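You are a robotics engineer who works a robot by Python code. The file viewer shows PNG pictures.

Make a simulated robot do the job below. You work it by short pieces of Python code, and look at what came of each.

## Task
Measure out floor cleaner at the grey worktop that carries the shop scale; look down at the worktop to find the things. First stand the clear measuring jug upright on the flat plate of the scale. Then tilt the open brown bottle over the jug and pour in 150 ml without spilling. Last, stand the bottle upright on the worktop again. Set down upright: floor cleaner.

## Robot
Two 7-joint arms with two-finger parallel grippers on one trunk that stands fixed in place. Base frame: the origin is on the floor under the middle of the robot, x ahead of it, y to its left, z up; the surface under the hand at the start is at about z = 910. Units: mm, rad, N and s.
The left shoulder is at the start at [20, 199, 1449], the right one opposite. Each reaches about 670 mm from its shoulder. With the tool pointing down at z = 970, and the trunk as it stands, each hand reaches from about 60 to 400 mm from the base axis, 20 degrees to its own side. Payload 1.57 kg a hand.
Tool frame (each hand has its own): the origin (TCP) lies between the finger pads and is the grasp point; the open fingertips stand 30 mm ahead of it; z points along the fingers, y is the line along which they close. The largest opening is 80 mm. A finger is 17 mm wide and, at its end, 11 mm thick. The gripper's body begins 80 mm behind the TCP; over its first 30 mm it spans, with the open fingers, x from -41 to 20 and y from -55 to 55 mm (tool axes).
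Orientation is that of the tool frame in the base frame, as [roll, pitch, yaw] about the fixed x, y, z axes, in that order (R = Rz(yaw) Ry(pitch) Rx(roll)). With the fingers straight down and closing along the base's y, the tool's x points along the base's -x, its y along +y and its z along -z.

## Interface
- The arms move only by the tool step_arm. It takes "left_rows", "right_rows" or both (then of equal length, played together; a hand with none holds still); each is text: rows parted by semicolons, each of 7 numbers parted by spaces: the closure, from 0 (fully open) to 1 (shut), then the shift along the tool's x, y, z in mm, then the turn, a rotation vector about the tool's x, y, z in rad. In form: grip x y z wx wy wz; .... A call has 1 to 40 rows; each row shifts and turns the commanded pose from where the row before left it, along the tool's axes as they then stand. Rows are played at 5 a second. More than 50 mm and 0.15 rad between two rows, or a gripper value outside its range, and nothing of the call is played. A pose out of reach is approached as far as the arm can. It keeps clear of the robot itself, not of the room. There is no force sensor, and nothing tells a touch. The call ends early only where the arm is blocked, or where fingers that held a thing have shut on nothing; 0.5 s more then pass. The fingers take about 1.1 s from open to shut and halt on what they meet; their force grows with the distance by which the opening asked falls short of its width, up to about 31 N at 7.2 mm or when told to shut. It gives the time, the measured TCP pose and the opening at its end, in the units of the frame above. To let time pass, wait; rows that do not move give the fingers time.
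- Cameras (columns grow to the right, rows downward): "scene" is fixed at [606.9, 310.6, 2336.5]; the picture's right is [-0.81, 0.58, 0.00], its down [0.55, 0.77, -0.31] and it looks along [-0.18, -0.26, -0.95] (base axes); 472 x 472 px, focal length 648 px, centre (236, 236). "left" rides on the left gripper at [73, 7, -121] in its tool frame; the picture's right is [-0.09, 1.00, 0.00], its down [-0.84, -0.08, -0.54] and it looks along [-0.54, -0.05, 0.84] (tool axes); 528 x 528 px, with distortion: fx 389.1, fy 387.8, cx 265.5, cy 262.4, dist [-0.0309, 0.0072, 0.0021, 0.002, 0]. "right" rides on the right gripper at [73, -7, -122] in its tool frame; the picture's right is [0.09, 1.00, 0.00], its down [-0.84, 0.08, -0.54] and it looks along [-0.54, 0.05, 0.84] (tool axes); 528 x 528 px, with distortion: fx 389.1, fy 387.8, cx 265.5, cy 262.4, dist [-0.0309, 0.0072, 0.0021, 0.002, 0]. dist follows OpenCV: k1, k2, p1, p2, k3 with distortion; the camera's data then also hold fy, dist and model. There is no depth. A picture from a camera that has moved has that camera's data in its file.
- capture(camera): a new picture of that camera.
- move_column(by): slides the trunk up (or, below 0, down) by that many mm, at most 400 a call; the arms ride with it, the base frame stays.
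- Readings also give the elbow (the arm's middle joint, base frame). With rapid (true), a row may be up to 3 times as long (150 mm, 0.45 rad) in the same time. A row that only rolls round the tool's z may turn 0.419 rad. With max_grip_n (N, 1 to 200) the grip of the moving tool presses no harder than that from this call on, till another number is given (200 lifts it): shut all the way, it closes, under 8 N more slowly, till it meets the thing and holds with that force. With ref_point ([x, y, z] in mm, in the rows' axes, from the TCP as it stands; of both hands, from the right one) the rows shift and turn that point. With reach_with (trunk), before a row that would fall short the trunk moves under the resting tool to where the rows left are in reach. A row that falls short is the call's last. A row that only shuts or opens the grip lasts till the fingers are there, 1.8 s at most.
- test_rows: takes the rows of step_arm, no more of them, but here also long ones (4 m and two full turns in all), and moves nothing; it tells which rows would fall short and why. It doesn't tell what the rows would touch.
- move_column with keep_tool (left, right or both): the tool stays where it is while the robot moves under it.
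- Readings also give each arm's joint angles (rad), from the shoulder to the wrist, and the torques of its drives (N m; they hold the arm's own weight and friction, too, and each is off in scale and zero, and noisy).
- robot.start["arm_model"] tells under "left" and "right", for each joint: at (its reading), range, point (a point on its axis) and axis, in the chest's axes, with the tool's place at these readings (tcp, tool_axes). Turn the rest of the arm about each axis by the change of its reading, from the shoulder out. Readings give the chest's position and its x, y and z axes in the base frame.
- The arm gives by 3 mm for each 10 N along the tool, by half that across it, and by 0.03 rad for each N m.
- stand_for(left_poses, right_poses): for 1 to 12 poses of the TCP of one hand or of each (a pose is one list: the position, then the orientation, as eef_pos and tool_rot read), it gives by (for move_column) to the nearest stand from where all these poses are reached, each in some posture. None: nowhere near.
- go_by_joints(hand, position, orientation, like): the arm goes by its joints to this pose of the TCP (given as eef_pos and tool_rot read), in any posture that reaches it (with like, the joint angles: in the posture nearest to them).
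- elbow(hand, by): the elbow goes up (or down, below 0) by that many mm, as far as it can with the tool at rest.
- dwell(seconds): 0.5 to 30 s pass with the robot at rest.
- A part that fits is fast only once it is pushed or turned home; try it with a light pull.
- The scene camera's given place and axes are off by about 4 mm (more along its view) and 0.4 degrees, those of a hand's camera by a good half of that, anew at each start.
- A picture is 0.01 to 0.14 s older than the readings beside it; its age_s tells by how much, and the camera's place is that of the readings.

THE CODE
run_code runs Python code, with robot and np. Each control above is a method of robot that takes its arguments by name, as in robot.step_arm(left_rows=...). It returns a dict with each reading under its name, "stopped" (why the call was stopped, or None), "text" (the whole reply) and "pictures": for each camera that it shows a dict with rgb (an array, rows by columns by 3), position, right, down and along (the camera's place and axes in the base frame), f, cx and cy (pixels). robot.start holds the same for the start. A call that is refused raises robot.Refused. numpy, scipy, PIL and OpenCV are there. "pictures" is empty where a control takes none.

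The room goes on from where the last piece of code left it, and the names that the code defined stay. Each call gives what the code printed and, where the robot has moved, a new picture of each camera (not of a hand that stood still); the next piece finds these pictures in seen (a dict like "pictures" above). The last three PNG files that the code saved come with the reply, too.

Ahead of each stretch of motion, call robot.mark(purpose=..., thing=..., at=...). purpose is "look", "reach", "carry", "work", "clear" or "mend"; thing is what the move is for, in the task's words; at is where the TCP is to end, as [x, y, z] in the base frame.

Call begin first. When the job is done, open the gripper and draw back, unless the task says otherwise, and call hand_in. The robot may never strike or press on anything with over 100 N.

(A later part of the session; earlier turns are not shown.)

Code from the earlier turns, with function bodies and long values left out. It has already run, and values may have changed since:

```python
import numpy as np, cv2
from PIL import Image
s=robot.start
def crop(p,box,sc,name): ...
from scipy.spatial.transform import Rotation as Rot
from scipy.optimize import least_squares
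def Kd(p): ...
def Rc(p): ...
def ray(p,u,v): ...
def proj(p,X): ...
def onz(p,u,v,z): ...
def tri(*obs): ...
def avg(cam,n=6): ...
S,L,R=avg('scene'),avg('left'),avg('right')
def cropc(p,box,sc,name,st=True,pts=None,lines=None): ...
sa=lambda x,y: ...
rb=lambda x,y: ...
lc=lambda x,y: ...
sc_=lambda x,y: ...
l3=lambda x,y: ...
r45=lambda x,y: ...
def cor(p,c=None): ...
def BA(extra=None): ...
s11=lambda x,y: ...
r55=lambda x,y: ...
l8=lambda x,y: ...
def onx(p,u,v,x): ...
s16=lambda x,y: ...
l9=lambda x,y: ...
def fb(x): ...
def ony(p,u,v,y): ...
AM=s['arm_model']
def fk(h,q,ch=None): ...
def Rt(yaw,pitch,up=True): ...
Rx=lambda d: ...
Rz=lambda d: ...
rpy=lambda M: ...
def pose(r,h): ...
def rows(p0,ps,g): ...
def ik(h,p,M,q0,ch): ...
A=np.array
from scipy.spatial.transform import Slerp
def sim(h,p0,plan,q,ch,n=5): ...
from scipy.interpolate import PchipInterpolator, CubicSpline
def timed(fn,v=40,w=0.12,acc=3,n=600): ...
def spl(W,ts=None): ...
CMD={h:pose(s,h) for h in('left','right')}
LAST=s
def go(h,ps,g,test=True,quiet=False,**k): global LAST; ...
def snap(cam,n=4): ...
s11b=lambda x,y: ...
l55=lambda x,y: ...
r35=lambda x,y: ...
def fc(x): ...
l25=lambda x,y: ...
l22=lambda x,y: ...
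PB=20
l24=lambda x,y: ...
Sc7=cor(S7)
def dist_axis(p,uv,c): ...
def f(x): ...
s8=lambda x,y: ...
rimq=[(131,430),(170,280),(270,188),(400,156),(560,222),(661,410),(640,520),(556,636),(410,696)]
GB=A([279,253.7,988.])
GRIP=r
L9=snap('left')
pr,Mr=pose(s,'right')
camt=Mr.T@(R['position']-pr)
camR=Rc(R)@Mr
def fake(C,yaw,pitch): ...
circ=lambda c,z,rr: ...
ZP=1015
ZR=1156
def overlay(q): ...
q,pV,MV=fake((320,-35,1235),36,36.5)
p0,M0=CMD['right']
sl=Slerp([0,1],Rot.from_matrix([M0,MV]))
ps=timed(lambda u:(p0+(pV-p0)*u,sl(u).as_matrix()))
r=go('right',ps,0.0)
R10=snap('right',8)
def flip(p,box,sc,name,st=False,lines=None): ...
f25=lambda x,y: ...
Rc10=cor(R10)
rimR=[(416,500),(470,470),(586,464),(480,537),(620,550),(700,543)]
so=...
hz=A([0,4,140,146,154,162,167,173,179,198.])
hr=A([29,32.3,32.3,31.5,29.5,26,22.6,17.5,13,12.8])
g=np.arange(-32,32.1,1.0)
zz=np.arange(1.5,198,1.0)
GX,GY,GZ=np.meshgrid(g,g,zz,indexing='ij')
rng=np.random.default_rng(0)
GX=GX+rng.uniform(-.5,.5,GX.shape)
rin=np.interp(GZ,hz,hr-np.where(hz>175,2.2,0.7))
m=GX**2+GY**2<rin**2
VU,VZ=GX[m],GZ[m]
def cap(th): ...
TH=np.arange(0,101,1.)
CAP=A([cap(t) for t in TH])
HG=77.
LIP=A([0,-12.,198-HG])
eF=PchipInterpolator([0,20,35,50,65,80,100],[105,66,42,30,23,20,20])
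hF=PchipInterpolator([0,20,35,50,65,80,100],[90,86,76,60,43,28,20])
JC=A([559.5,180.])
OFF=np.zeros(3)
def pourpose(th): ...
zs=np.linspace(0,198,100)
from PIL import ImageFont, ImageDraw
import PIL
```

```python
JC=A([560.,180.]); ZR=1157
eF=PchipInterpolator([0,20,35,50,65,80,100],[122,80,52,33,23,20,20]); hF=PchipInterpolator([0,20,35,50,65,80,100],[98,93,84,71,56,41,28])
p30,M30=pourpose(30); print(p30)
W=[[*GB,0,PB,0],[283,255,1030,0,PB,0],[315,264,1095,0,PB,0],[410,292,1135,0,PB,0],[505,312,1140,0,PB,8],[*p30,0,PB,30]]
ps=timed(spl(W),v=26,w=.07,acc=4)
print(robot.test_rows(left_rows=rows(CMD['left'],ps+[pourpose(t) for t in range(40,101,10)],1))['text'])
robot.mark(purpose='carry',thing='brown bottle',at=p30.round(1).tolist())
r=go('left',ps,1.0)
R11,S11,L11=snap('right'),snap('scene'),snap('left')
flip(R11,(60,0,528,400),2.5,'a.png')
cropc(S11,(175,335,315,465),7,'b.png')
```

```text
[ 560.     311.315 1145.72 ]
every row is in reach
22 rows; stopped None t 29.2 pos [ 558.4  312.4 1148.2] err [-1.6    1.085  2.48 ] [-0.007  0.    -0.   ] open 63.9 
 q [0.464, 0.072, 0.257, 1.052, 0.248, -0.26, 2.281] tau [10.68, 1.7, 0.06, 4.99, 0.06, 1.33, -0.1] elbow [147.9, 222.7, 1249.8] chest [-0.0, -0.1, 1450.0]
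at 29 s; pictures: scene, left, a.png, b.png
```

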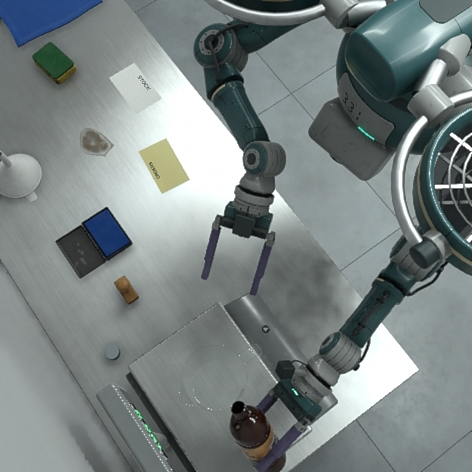

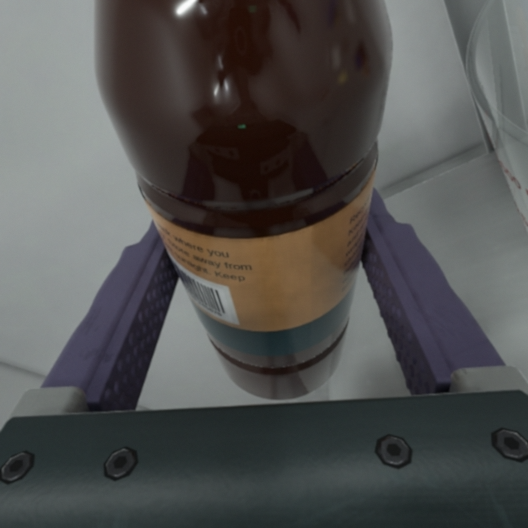

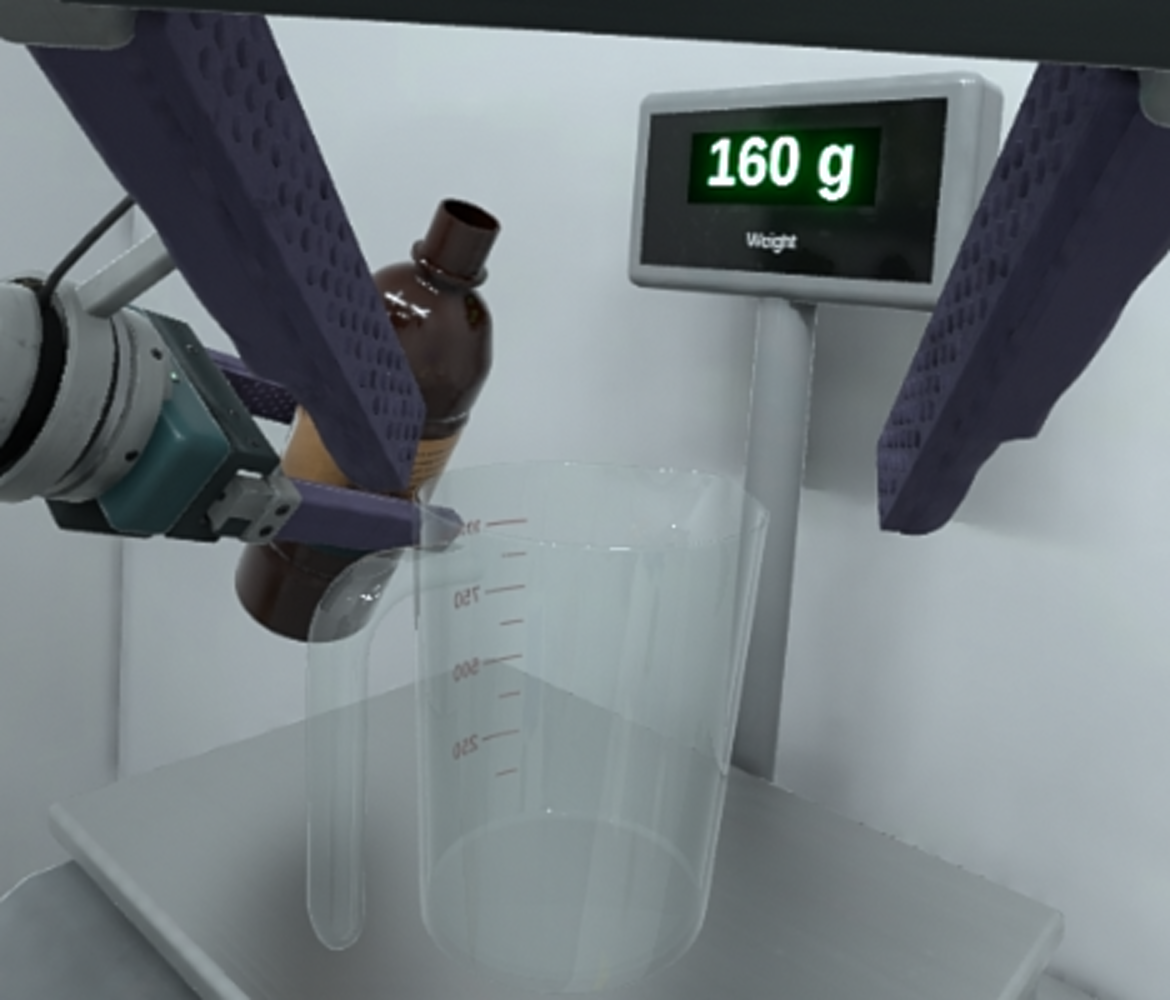

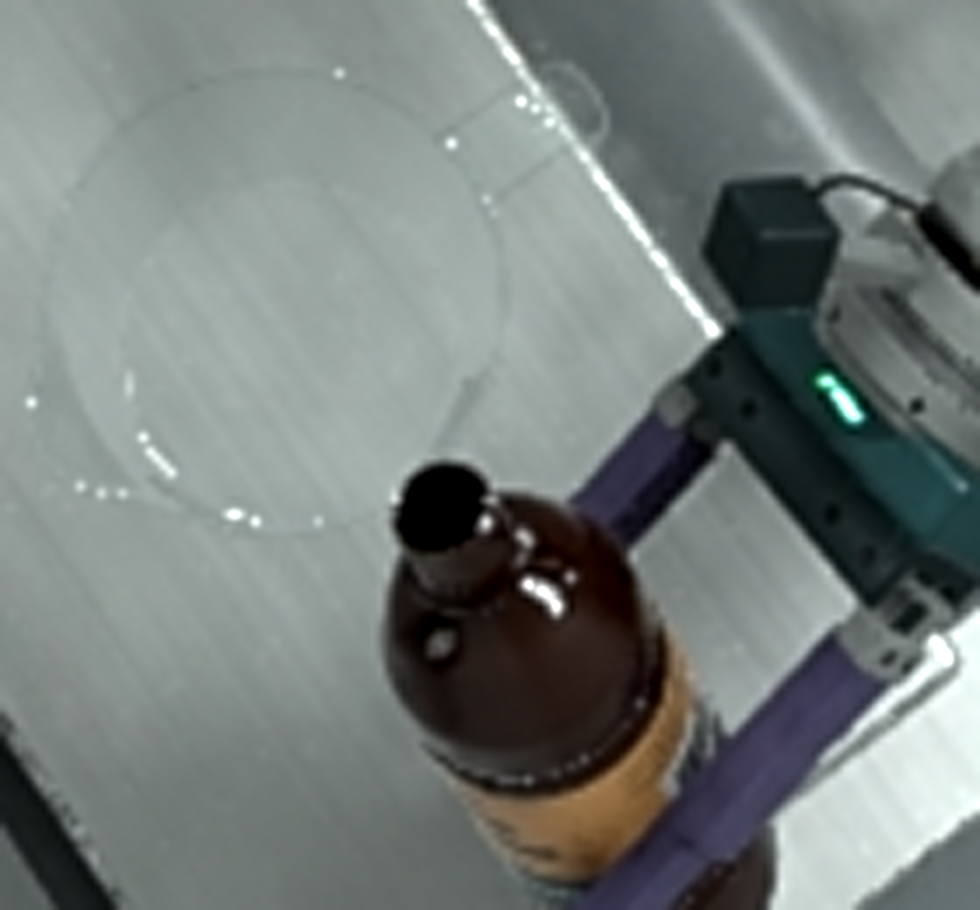

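```python
Rc11,Sc11=cor(R11),cor(S11)
Xm,e=tri((Rc11,*f25(471,214)),(Sc11,175+443/7,335+507/7)); p,M=pose(LAST,'left')
Mb=M@pose(GRIP,'left')[1].T
print('mouth',Xm,e,'in bottle frame',Mb.T@(Xm-p))
# load estimate from joint torques
def levers(r,pt):
    q=r['left_joint angles']; m=AM['left']; T=np.eye(3); pts=fk('left',q)[2]; out=[]
    for i in range(7):
        a=A(m['axis'][i]); out.append((T@a)@np.cross(pt-pts[i],[0,0,9.81e-3])); T=T@cv2.Rodrigues(a*(q[i]-m['at'][i]))[0]
    return A(out)
print(levers(GRIP,pose(GRIP,'left')[0]),GRIP['left_joint torques']); print(levers(LAST,p),LAST['left_joint torques'])
src=np.float32([f25(691,133),f25(881,127),f25(876,207),f25(687,202)])-0.5
Hm=cv2.getPerspectiveTransform(src,np.float32([[0,0],[320,0],[320,100],[0,100]]))
def rect(p): return cv2.warpPerspective(np.asarray(p['rgb'],np.float32),Hm,(320,100),flags=cv2.INTER_CUBIC)
def glyphs(p):
    a=rect(p)[...,0]; col=a[8:80].max(0)>130
    xs=np.where(col)[0]; gaps=np.where(np.diff(xs)>1)[0]; segs=list(zip(np.r_[xs[0],xs[gaps+1]],np.r_[xs[gaps],xs[-1]])); return a,segs
a,segs=glyphs(R11); print(segs,np.where(a[:,:190].max(1)>130)[0][[0,-1]])
fnt=ImageFont.load_default(size=86); im=Image.new('L',(640,100))
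ImageDraw.Draw(im).text((5,0),'0 1 2 3 4 5 6 7 8 9',font=ImageFont.load_default(size=76),fill=255,stroke_width=2)
Image.fromarray(np.vstack([np.hstack([np.clip(a,0,255),np.clip(rect(seen['right'] if 'right' in seen else R10)[...,0],0,255)]),A(im)]).astype(np.uint8)).resize((1280,400)).save('a.png')
flip(R11,(300,180,420,340),7,'b.png',st=(10,140))
```

```text
mouth [ 560.718  251.322 1255.674] [1.4, 1.4] in bottle frame [  2.405   0.111 123.615]
[ 2.545  0.489  1.201  2.963 -0.373  1.778  0.001] [0.52, 2.62, 1.07, 2.11, -0.18, 0.73, -0.03]
[ 5.282  0.996 -0.117  4.099  0.165  1.865  0.009] [10.68, 1.7, 0.06, 4.99, 0.06, 1.33, -0.1]
[(np.int64(40), np.int64(87)), (np.int64(94), np.int64(142)), (np.int64(149), np.int64(196)), (np.int64(230), np.int64(280))] [ 8 75]
at 29 s; pictures: a.png, b.png
```

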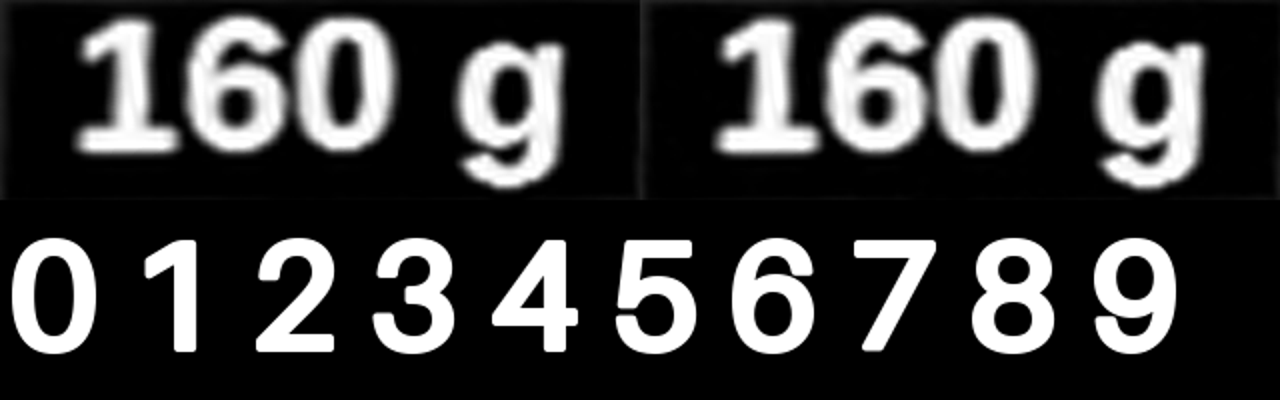

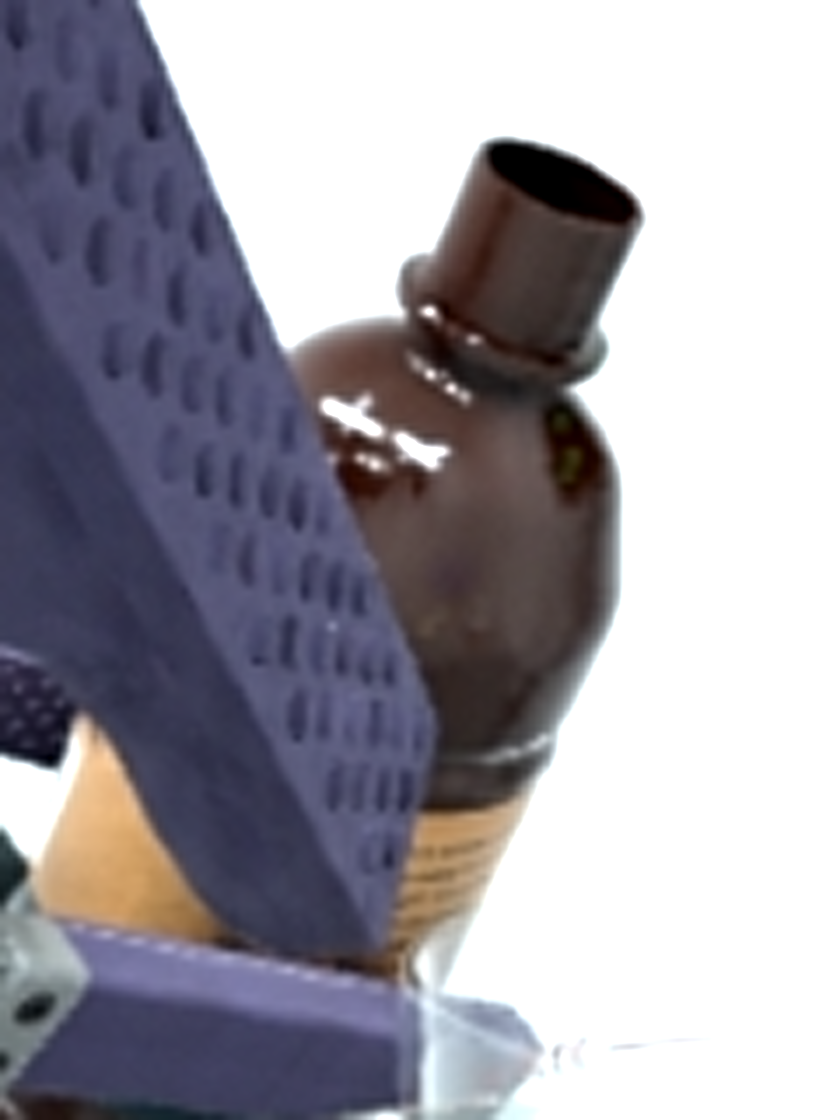

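```python
def norm(a):
    m=a>130; ys=np.where(m.any(1))[0]; xs=np.where(m.any(0))[0]
    b=cv2.resize(np.clip(a[ys[0]:ys[-1]+1,xs[0]:xs[-1]+1],0,255).astype(np.float32),(24,34),interpolation=cv2.INTER_AREA)
    b=cv2.GaussianBlur(b,(0,0),1.2); b-=b.mean(); return b/np.linalg.norm(b)
def cells(p):
    a=rect(p)[...,0]; xe=np.where(a[8:80].max(0)>130)[0][-1]-280
    return [norm(a[:84,max(0,x0+xe):x1+xe]) for x0,x1 in((34,90),(92,145),(147,204))]
TPL=[]
for d in '234578':
    im=Image.new('L',(120,130)); ImageDraw.Draw(im).text((15,5),d,font=ImageFont.load_default(size=90),fill=255,stroke_width=4); TPL.append((int(d),norm(A(im,np.float32))))
c=cells(R11); TPL+=[(1,c[0]),(6,c[1]),(0,c[2]),(9,c[1][::-1,::-1])]
def ocr(p):
    v=0;sc=[]
    for c in cells(p):
        b=max((float((c*t).sum()),d) for d,t in TPL); v=v*10+b[1]; sc.append(round(b[0],2))
    return v,sc
HIST=[]
def weigh():
    p=robot.capture(camera='right')['pictures']['right']; p['cam']='right'
    v,sc=ocr(p); HIST.append((LAST['time_s'],TILT,v,sc,p)); return v,sc
def tilt_meas(r):
    a=pose(r,'left')[1]@pose(GRIP,'left')[1].T@[0,0,1]; return np.degrees(np.arccos(a[2]))
TILT=30; print(weigh(),robot.capture(camera='right').keys())
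LIP=A([1,-12.,123])
ps=timed(lambda u:pourpose(30+36*u),w=.055,acc=3)
robot.mark(purpose='work',thing='floor cleaner, poured from the brown bottle into the measuring jug',at=pourpose(86)[0].round(1).tolist())
r=go('left',ps,1.0); TILT=66; print(tilt_meas(r),weigh())
flip(HIST[-1][4],(60,0,528,400),2.5,'a.png')
```

```text
(160, [1.0, 1.0, 1.0]) dict_keys(['stopped', 'text', 'taken', 'pictures'])
15 rows; stopped None t 32.6 pos [ 557.9  321.1 1172.5] err [-1.1    1.159 -0.421] [-0.001 -0.     0.002] open 63.9 
 q [0.485, -0.075, 0.422, 1.047, -0.234, -0.04, 1.944] tau [10.2, 1.76, -1.7, 4.74, -0.05, 1.66, -0.06] elbow [152.7, 192.0, 1250.5] chest [-0.0, -0.1, 1450.0]
66.00577585565075 (160, [1.0, 0.99, 1.0])
at 33 s; pictures: scene, left, a.png
```

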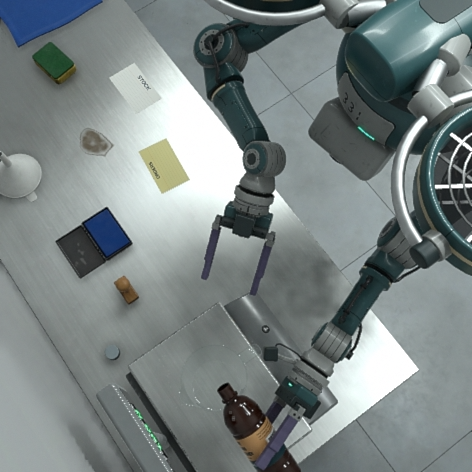

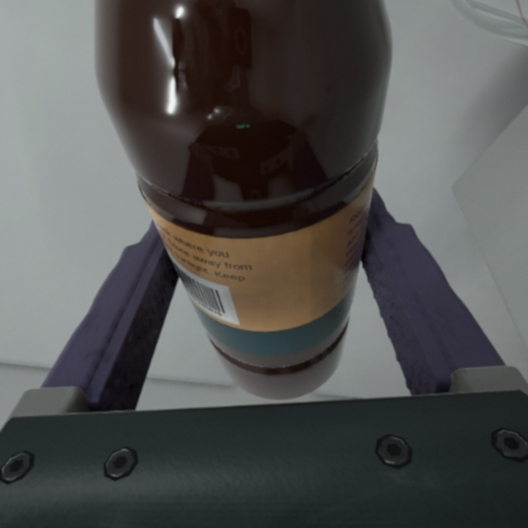

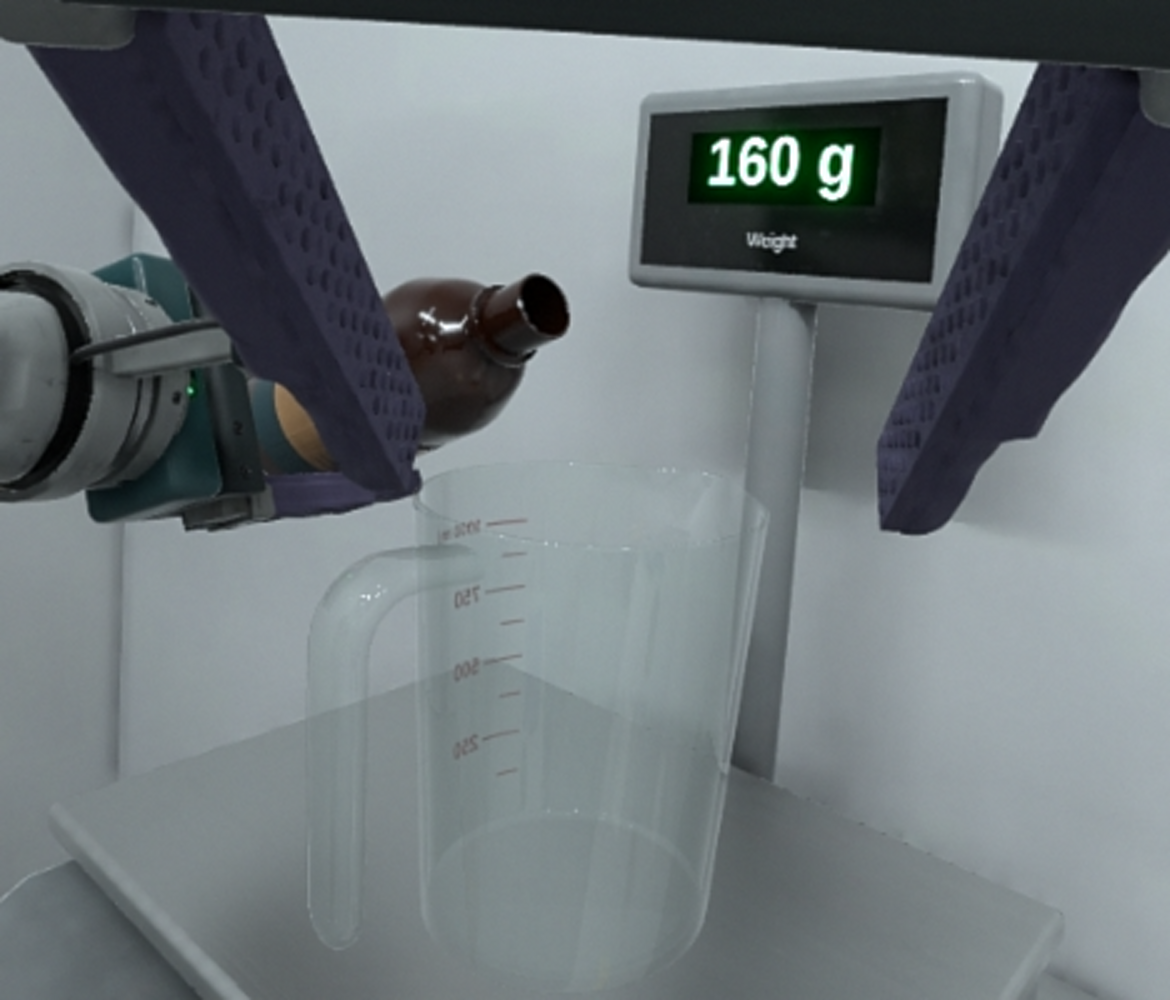

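```python
def tilt_to(th,n=2):
    global TILT
    r=go('left',[pourpose(t) for t in np.linspace(TILT,th,n+1)[1:]],1.0,test=False,quiet=True); TILT=th; return r
def strip(hs,name):
    ims=[np.clip(rect(h[4]),0,255).astype(np.uint8)[::2,::2] for h in hs]
    while len(ims)%6: ims.append(0*ims[0])
    Image.fromarray(np.vstack([np.hstack(ims[i:i+6]) for i in range(0,len(ims),6)])).save(name)
n0=len(HIST)
while TILT<88:
    r=tilt_to(TILT+(2.5 if TILT<73 else 1.2),3); v,sc=weigh()
    print(r['time_s'],round(TILT,1),round(tilt_meas(r),2),v,sc)
    if v!=160 or r['stopped']: break
strip(HIST[n0:],'b.png'); flip(HIST[-1][4],(60,0,528,400),2.5,'a.png')
```

```text
33.6 68.5 68.36 160 [1.0, 1.0, 0.99]
34.6 71.0 71.19 160 [1.0, 0.99, 0.99]
35.6 73.5 73.38 160 [1.0, 0.99, 0.99]
36.6 74.7 74.39 160 [1.0, 1.0, 1.0]
37.5 75.9 75.74 160 [1.0, 1.0, 1.0]
38.6 77.1 76.88 160 [0.99, 1.0, 0.99]
39.8 78.3 78.08 160 [1.0, 1.0, 1.0]
40.8 79.5 79.52 160 [1.0, 0.99, 0.99]
41.8 80.7 80.57 160 [1.0, 1.0, 1.0]
43.0 81.9 81.84 170 [1.0, 0.95, 1.0]
at 43 s; pictures: scene, left, b.png, a.png
```

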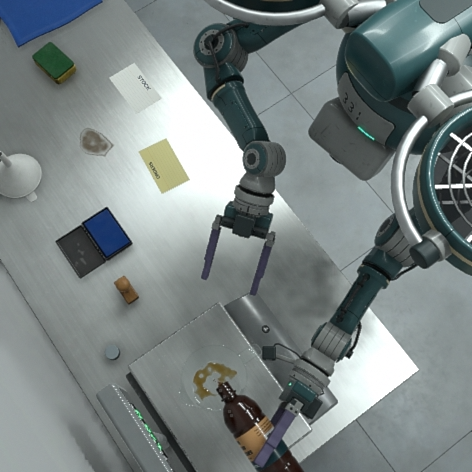

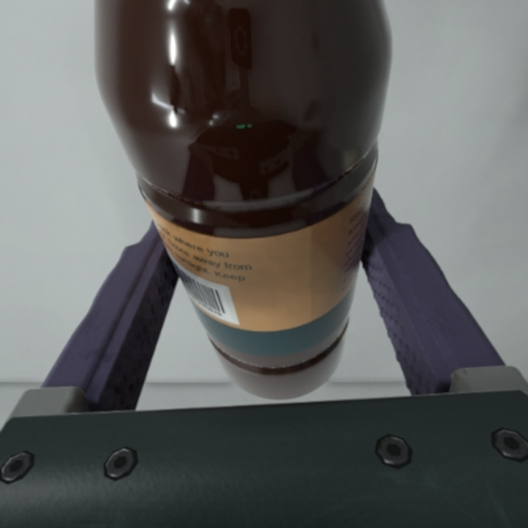

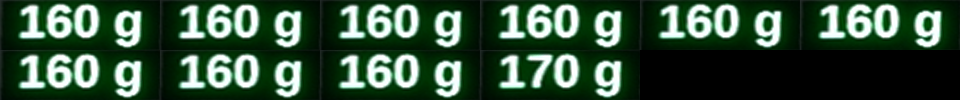

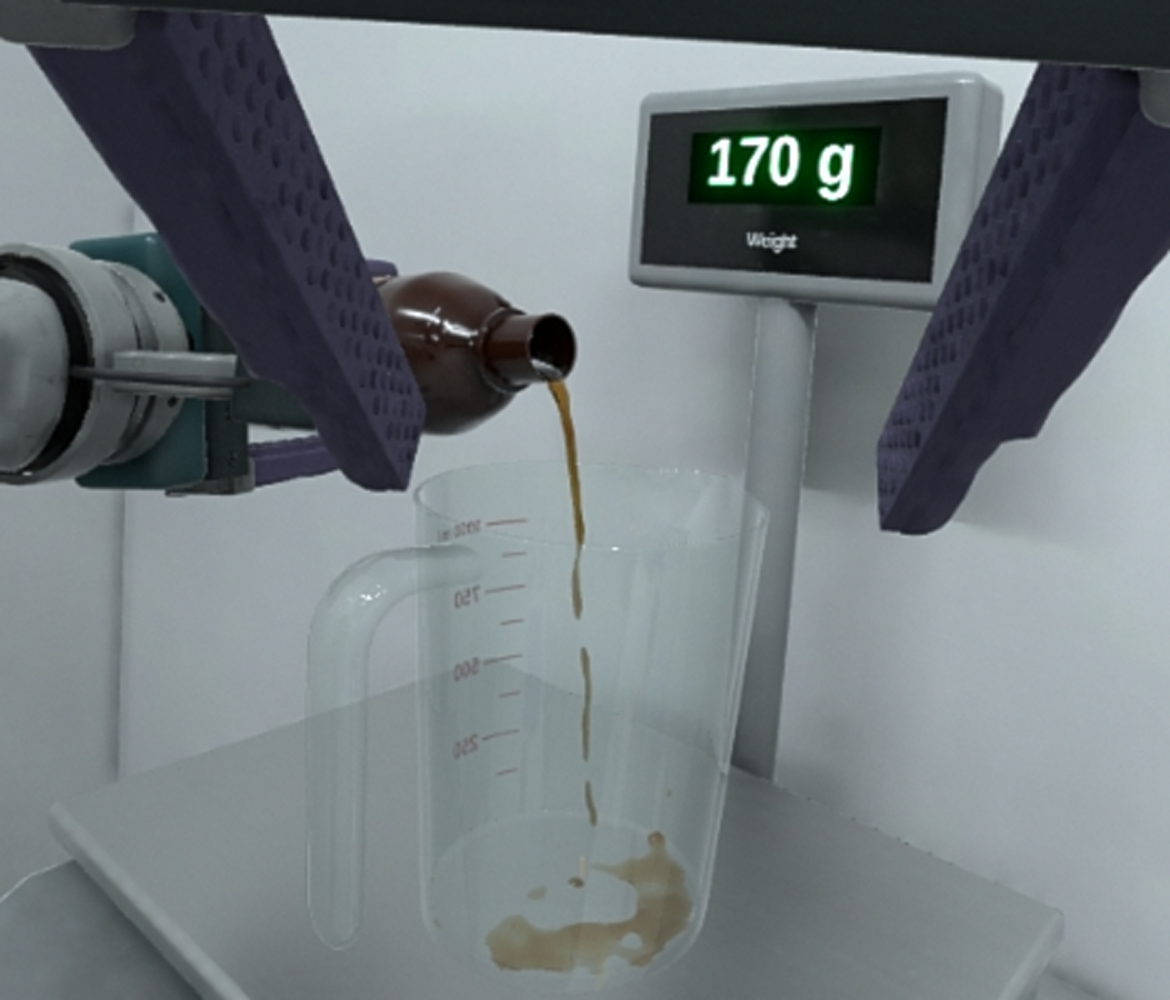

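```python
n0=len(HIST); v,sc=weigh(); print(v)
while TILT<85.8 and v<235:
    r=tilt_to(TILT+0.55,3); v,sc=weigh()
    print(r['time_s'],round(TILT,1),round(tilt_meas(r),2),v,sc)
    if r['stopped']: break
strip(HIST[n0:],'b.png'); flip(HIST[-1][4],(60,0,528,400),2,'a.png')
```

```text
195
47.6 82.5 82.6 195 [1.0, 0.99, 0.87]
48.5 83.0 82.88 205 [0.82, 0.98, 0.87]
49.6 83.6 83.72 210 [0.87, 0.98, 0.99]
50.8 84.1 84.04 220 [0.83, 0.86, 0.99]
51.7 84.7 84.69 225 [0.83, 0.88, 0.87]
52.9 85.2 85.37 235 [0.84, 0.93, 0.86]
at 53 s; pictures: scene, left, b.png, a.png
```

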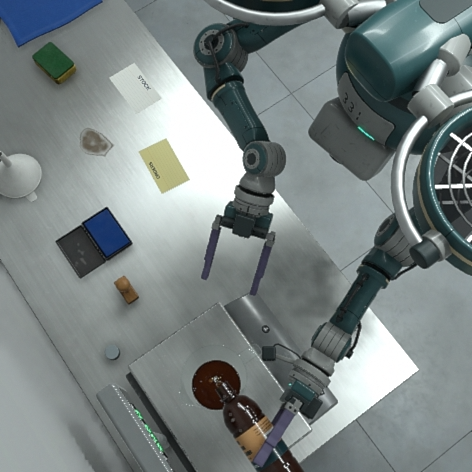

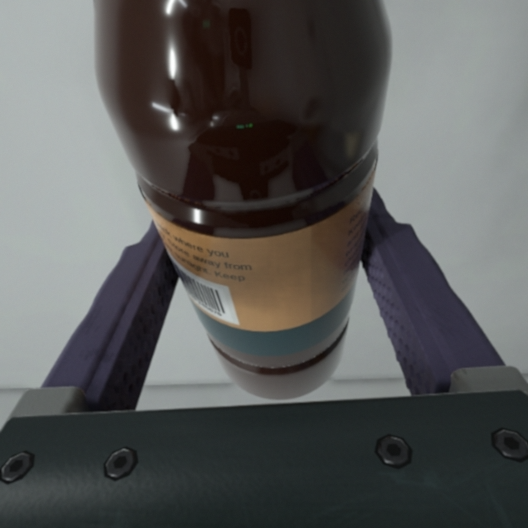

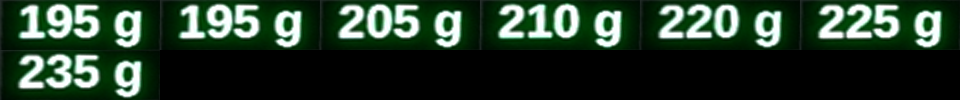

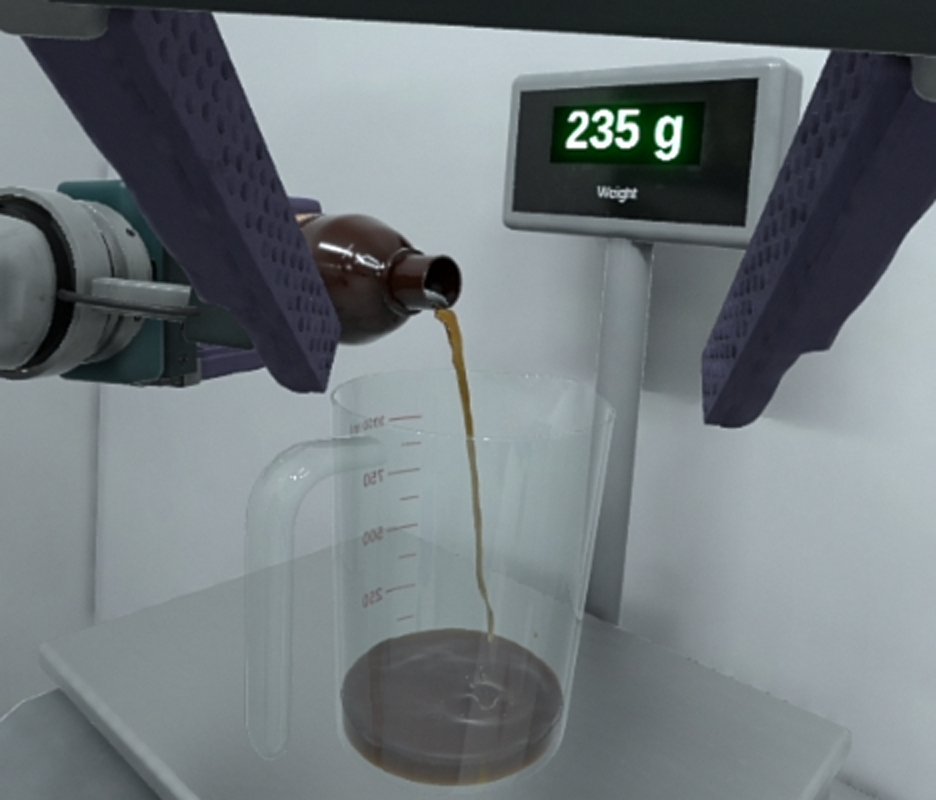

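```python
c=cells(HIST[-1][4]); TPL+=[(2,c[0]),(3,c[1]),(5,c[2])]
n0=len(HIST); v,sc=weigh(); print(v); tch=LAST['time_s']+3.3; vp=v
back=lambda t0:[pourpose(t) for t in (t0-2.5,t0-6,t0-10,t0-13,t0-15)]
for i in range(45):
    if v>=310: break
    if v<290 and TILT<87.1: r=tilt_to(min(TILT+0.5,87.2),3)
    elif LAST['time_s']-tch>2.0 and TILT<89.5: r=tilt_to(TILT+0.3,2); tch=r['time_s']-0.8
    else: r=LAST=robot.dwell(seconds=0.5)
    v,sc=weigh(); print(r['time_s'],round(TILT,1),round(tilt_meas(r),2),v,sc)
    if v!=vp: tch=r['time_s']; vp=v
    old=[h for h in HIST[n0+1:] if h[0]>r['time_s']-4]
    fl=np.polyfit([h[0] for h in old],[h[2] for h in old],1) if len(old)>=4 else None
    if fl is not None and v>=300 and np.polyval(fl,r['time_s']+1.3)>=311.5: print('predicted',fl[0]); break
r=go('left',back(TILT),1.0,test=False); TILT-=15; print(weigh())
LAST=robot.dwell(seconds=1.0); print(weigh())
strip(HIST[n0:],'b.png'); flip(HIST[-1][4],(60,0,528,400),2.5,'a.png')
```

```text
260
57.4 85.7 85.74 260 [1.0, 1.0, 1.0]
58.6 86.2 86.2 265 [1.0, 0.99, 1.0]
59.5 86.7 86.61 275 [1.0, 0.95, 0.99]
60.6 87.2 87.37 280 [1.0, 0.96, 1.0]
61.2 87.2 87.3 285 [1.0, 0.96, 1.0]
61.9 87.2 87.3 290 [1.0, 0.97, 1.0]
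62.5 87.2 87.3 295 [0.99, 0.97, 0.99]
63.2 87.2 87.3 295 [1.0, 0.97, 1.0]
63.8 87.2 87.3 300 [0.97, 0.98, 1.0]
64.5 87.2 87.3 300 [0.97, 0.98, 1.0]
65.1 87.2 87.3 300 [0.97, 0.98, 1.0]
65.8 87.2 87.3 305 [0.97, 0.98, 1.0]
66.4 87.2 87.3 305 [0.97, 0.99, 1.0]
67.1 87.2 87.3 305 [0.97, 0.98, 1.0]
67.7 87.2 87.3 310 [0.98, 0.97, 0.99]
predicted 2.468614196040566
5 rows; stopped None t 69.3 pos [ 558.4  324.6 1180.9] err [-0.6    2.829  1.642] [-0.005  0.001  0.003] open 63.9 
 q [0.49, -0.082, 0.443, 1.042, -0.26, -0.005, 1.857] tau [9.37, 1.31, -1.98, 4.34, 0.0, 1.34, -0.04] elbow [153.6, 188.3, 1248.5] chest [0.1, -0.1, 1450.0]
(310, [0.98, 0.99, 0.98])
(310, [0.98, 0.98, 1.0])
at 70 s; pictures: scene, left, b.png, a.png
```

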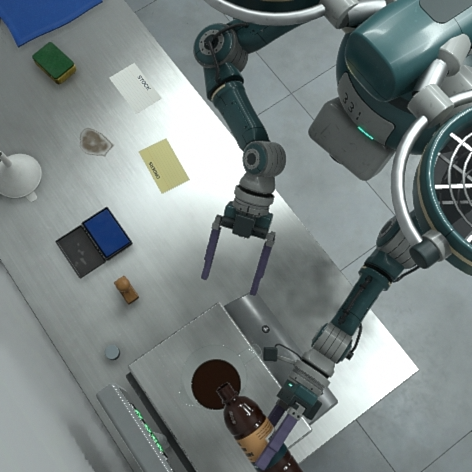

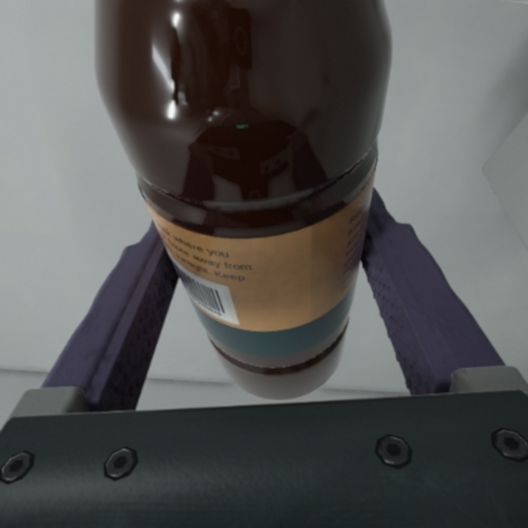

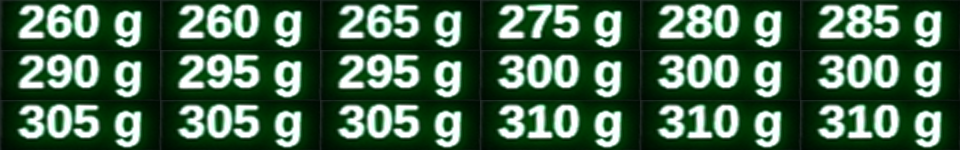

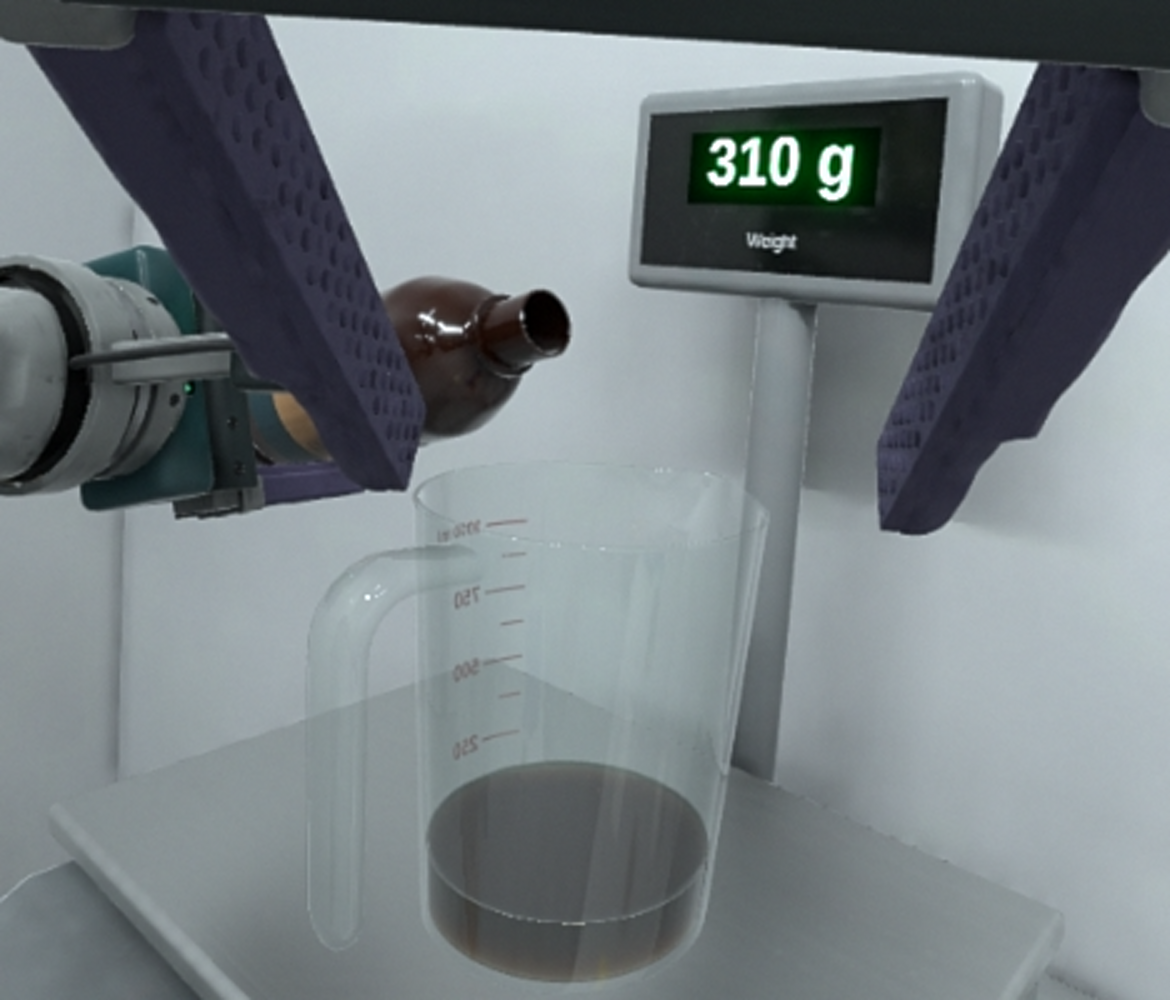

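```python
R12=snap('right',8); print(weigh())
box=(295,70,365,120)
def cc(p): return cv2.resize(np.asarray(p['rgb'],np.float32)[box[1]:box[3],box[0]:box[2]][::-1,::-1],None,fx=9,fy=9,interpolation=cv2.INTER_CUBIC)
Image.fromarray(np.clip((np.hstack([cc(R11),cc(R12)])-70)*2.6,0,255).astype(np.uint8)).save('a.png')
a=R11['rgb'][80:125,324:328].mean(1); b=R12['rgb'][80:125,324:328].mean(1)
for i in range(6,32): print(80+i,round(a[i,1],1),round(b[i,1],1))
S12=snap('scene'); cropc(S12,(120,290,340,472),4.5,'b.png',st=False)
```

```text
(310, [0.98, 0.98, 1.0])
86 149.8 87.7
87 150.1 88.8
88 150.1 90.7
89 148.8 92.9
90 132.9 96.5
91 135.1 102.4
92 148.6 113.7
93 149.9 138.1
94 149.5 146.1
95 150.1 146.2
96 149.9 146.3
97 149.9 146.7
98 149.9 146.2
99 149.9 146.3
100 149.8 146.4
101 149.8 146.5
102 149.7 146.2
103 149.6 146.2
104 149.6 146.1
105 145.4 140.2
106 131.5 127.3
107 140.7 139.2
108 149.2 145.7
109 149.8 146.2
110 149.4 146.9
111 150.1 146.7
at 70 s; pictures: a.png, b.png
```

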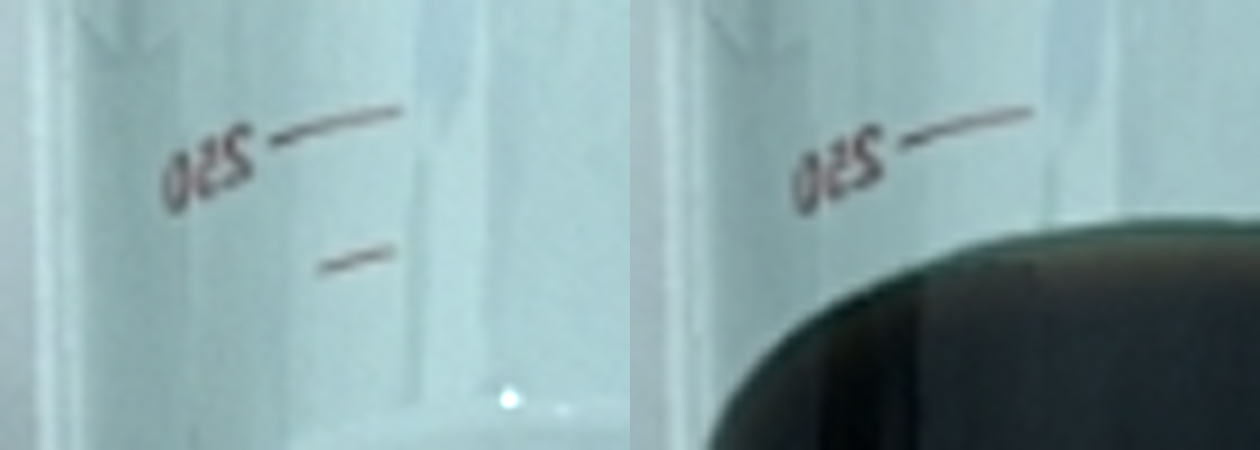

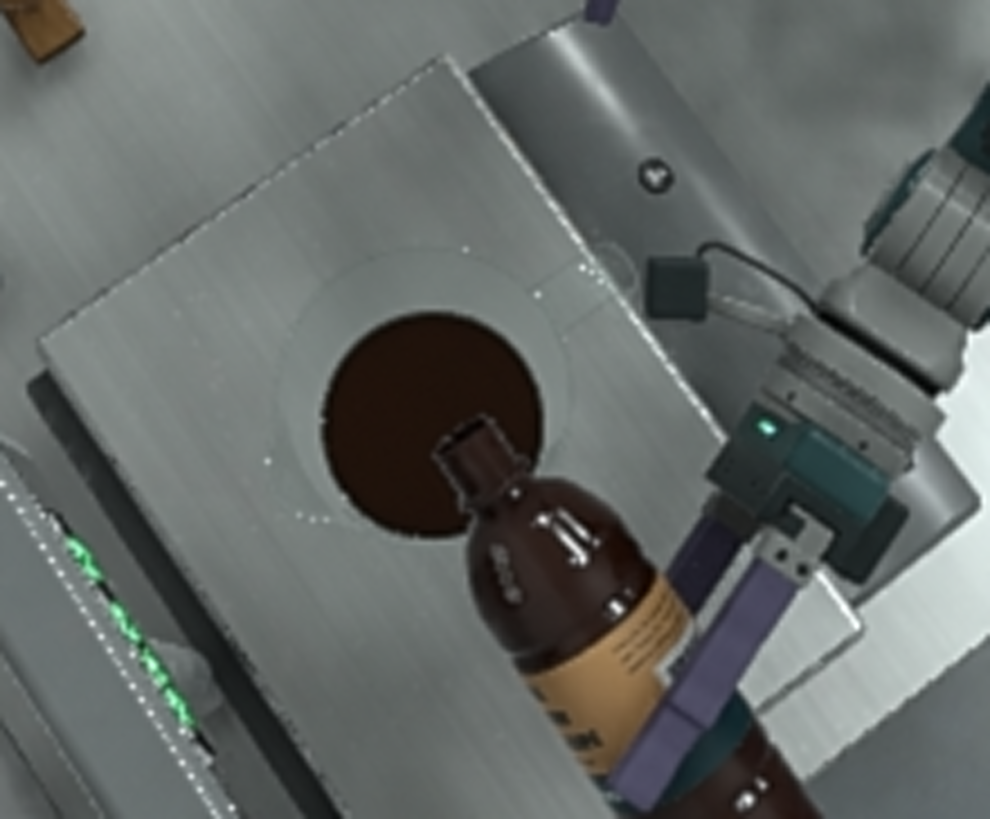

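```python
W=[[*pourpose(t)[0],0,PB,t] for t in (TILT,60,45,30)]+[[505,312,1140,0,PB,8],[410,292,1135,0,PB,0],[315,264,1095,0,PB,0],[282,254.5,1030,0,PB,0],[279,253.7,994,0,PB,0]]
ps=timed(spl(W),v=26,w=.08,acc=3)+[(A([279,253.7,z]),Rt(0,PB)) for z in (990.5,988.5,987.5)]
print(len(ps))
robot.mark(purpose='carry',thing='brown bottle',at=GB.tolist())
r=go('left',ps,1.0)
L13=snap('left'); print(weigh())
Image.fromarray(np.hstack([L9['rgb'],L13['rgb']]).astype(np.uint8)).save('a.png')
```

```text
32
32 rows; stopped None t 76.9 pos [279.6 255.2 988.4] err [0.6 1.5 0.9] [ 0.002 -0.005  0.   ] open 63.9 
 q [-0.4, 0.473, -0.457, 1.297, 1.018, 0.574, 2.651] tau [0.2, 2.94, 1.03, 1.98, -0.11, 0.41, -0.12] elbow [-42.0, 297.7, 1243.0] chest [0.2, 0.0, 1450.3]
(310, [0.98, 0.98, 0.98])
at 77 s; pictures: scene, left, a.png
```

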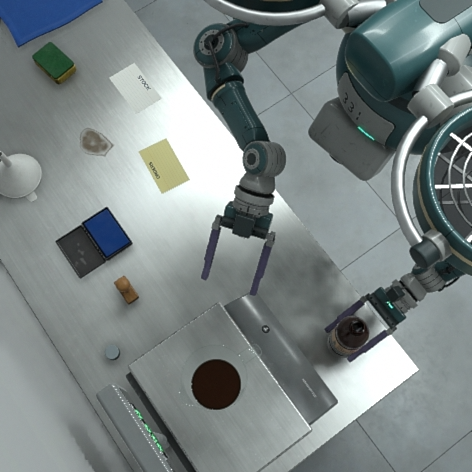

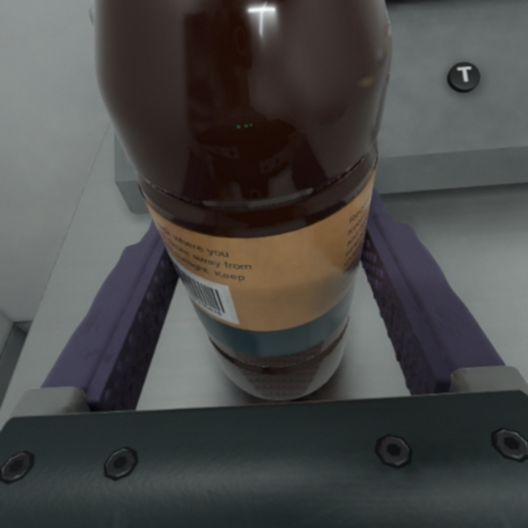

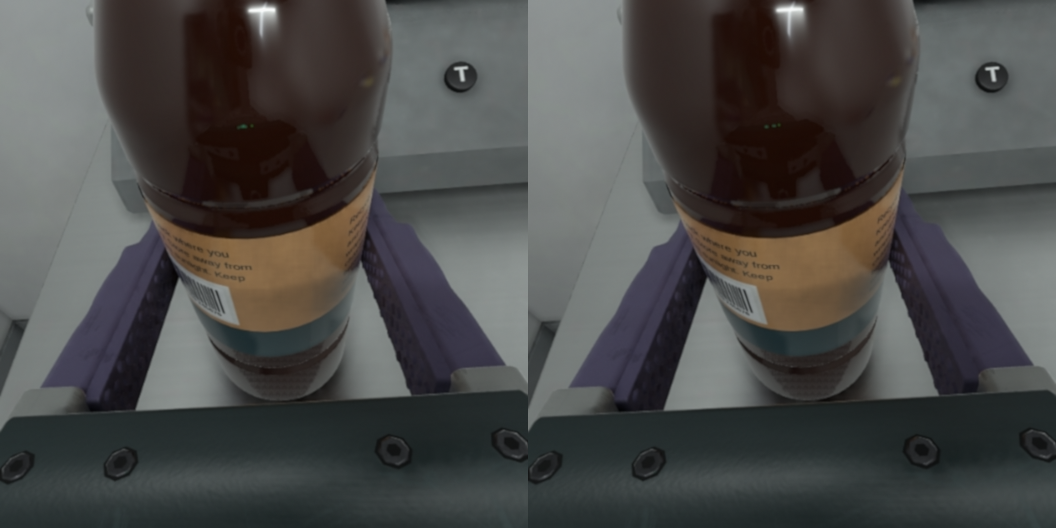

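```python
E=A([180,254,1035.])
robot.mark(purpose='clear',thing='brown bottle',at=E.tolist())
r=go('left',[CMD['left']],0.0,test=False)
r=go('left',timed(spl([[*CMD['left'][0],0,PB],[*E,0,PB]]),v=28,acc=2),0.0)
print(weigh()); flip(HIST[-1][4],(60,0,528,400),2,'a.png')
cropc(snap('scene'),(0,0,472,472),2.2,'b.png',st=False)
```

```text
1 rows; stopped None t 77.6 pos [278.1 255.6 988.2] err [-0.9  1.9  0.7] [ 0.001 -0.002 -0.003] open 79.8 
 q [-0.396, 0.473, -0.461, 1.29, 1.016, 0.576, 2.656] tau [0.93, 1.97, 1.08, 1.61, -0.24, 0.73, -0.05] elbow [-42.0, 297.4, 1241.5] chest [0.2, 0.0, 1450.1]
6 rows; stopped None t 79.3 pos [ 180.7  257.2 1036.2] err [0.7 3.2 1.2] [ 0.001 -0.002 -0.002] open 79.8 
 q [-0.846, 0.576, -0.372, 1.663, 1.035, 0.712, 2.569] tau [-1.63, 2.1, 0.45, 1.62, -0.4, 0.73, 0.04] elbow [-122.1, 324.6, 1294.2] chest [0.2, 0.0, 1450.2]
(310, [0.98, 0.98, 0.98])
at 79 s; pictures: scene, left, a.png, b.png
```

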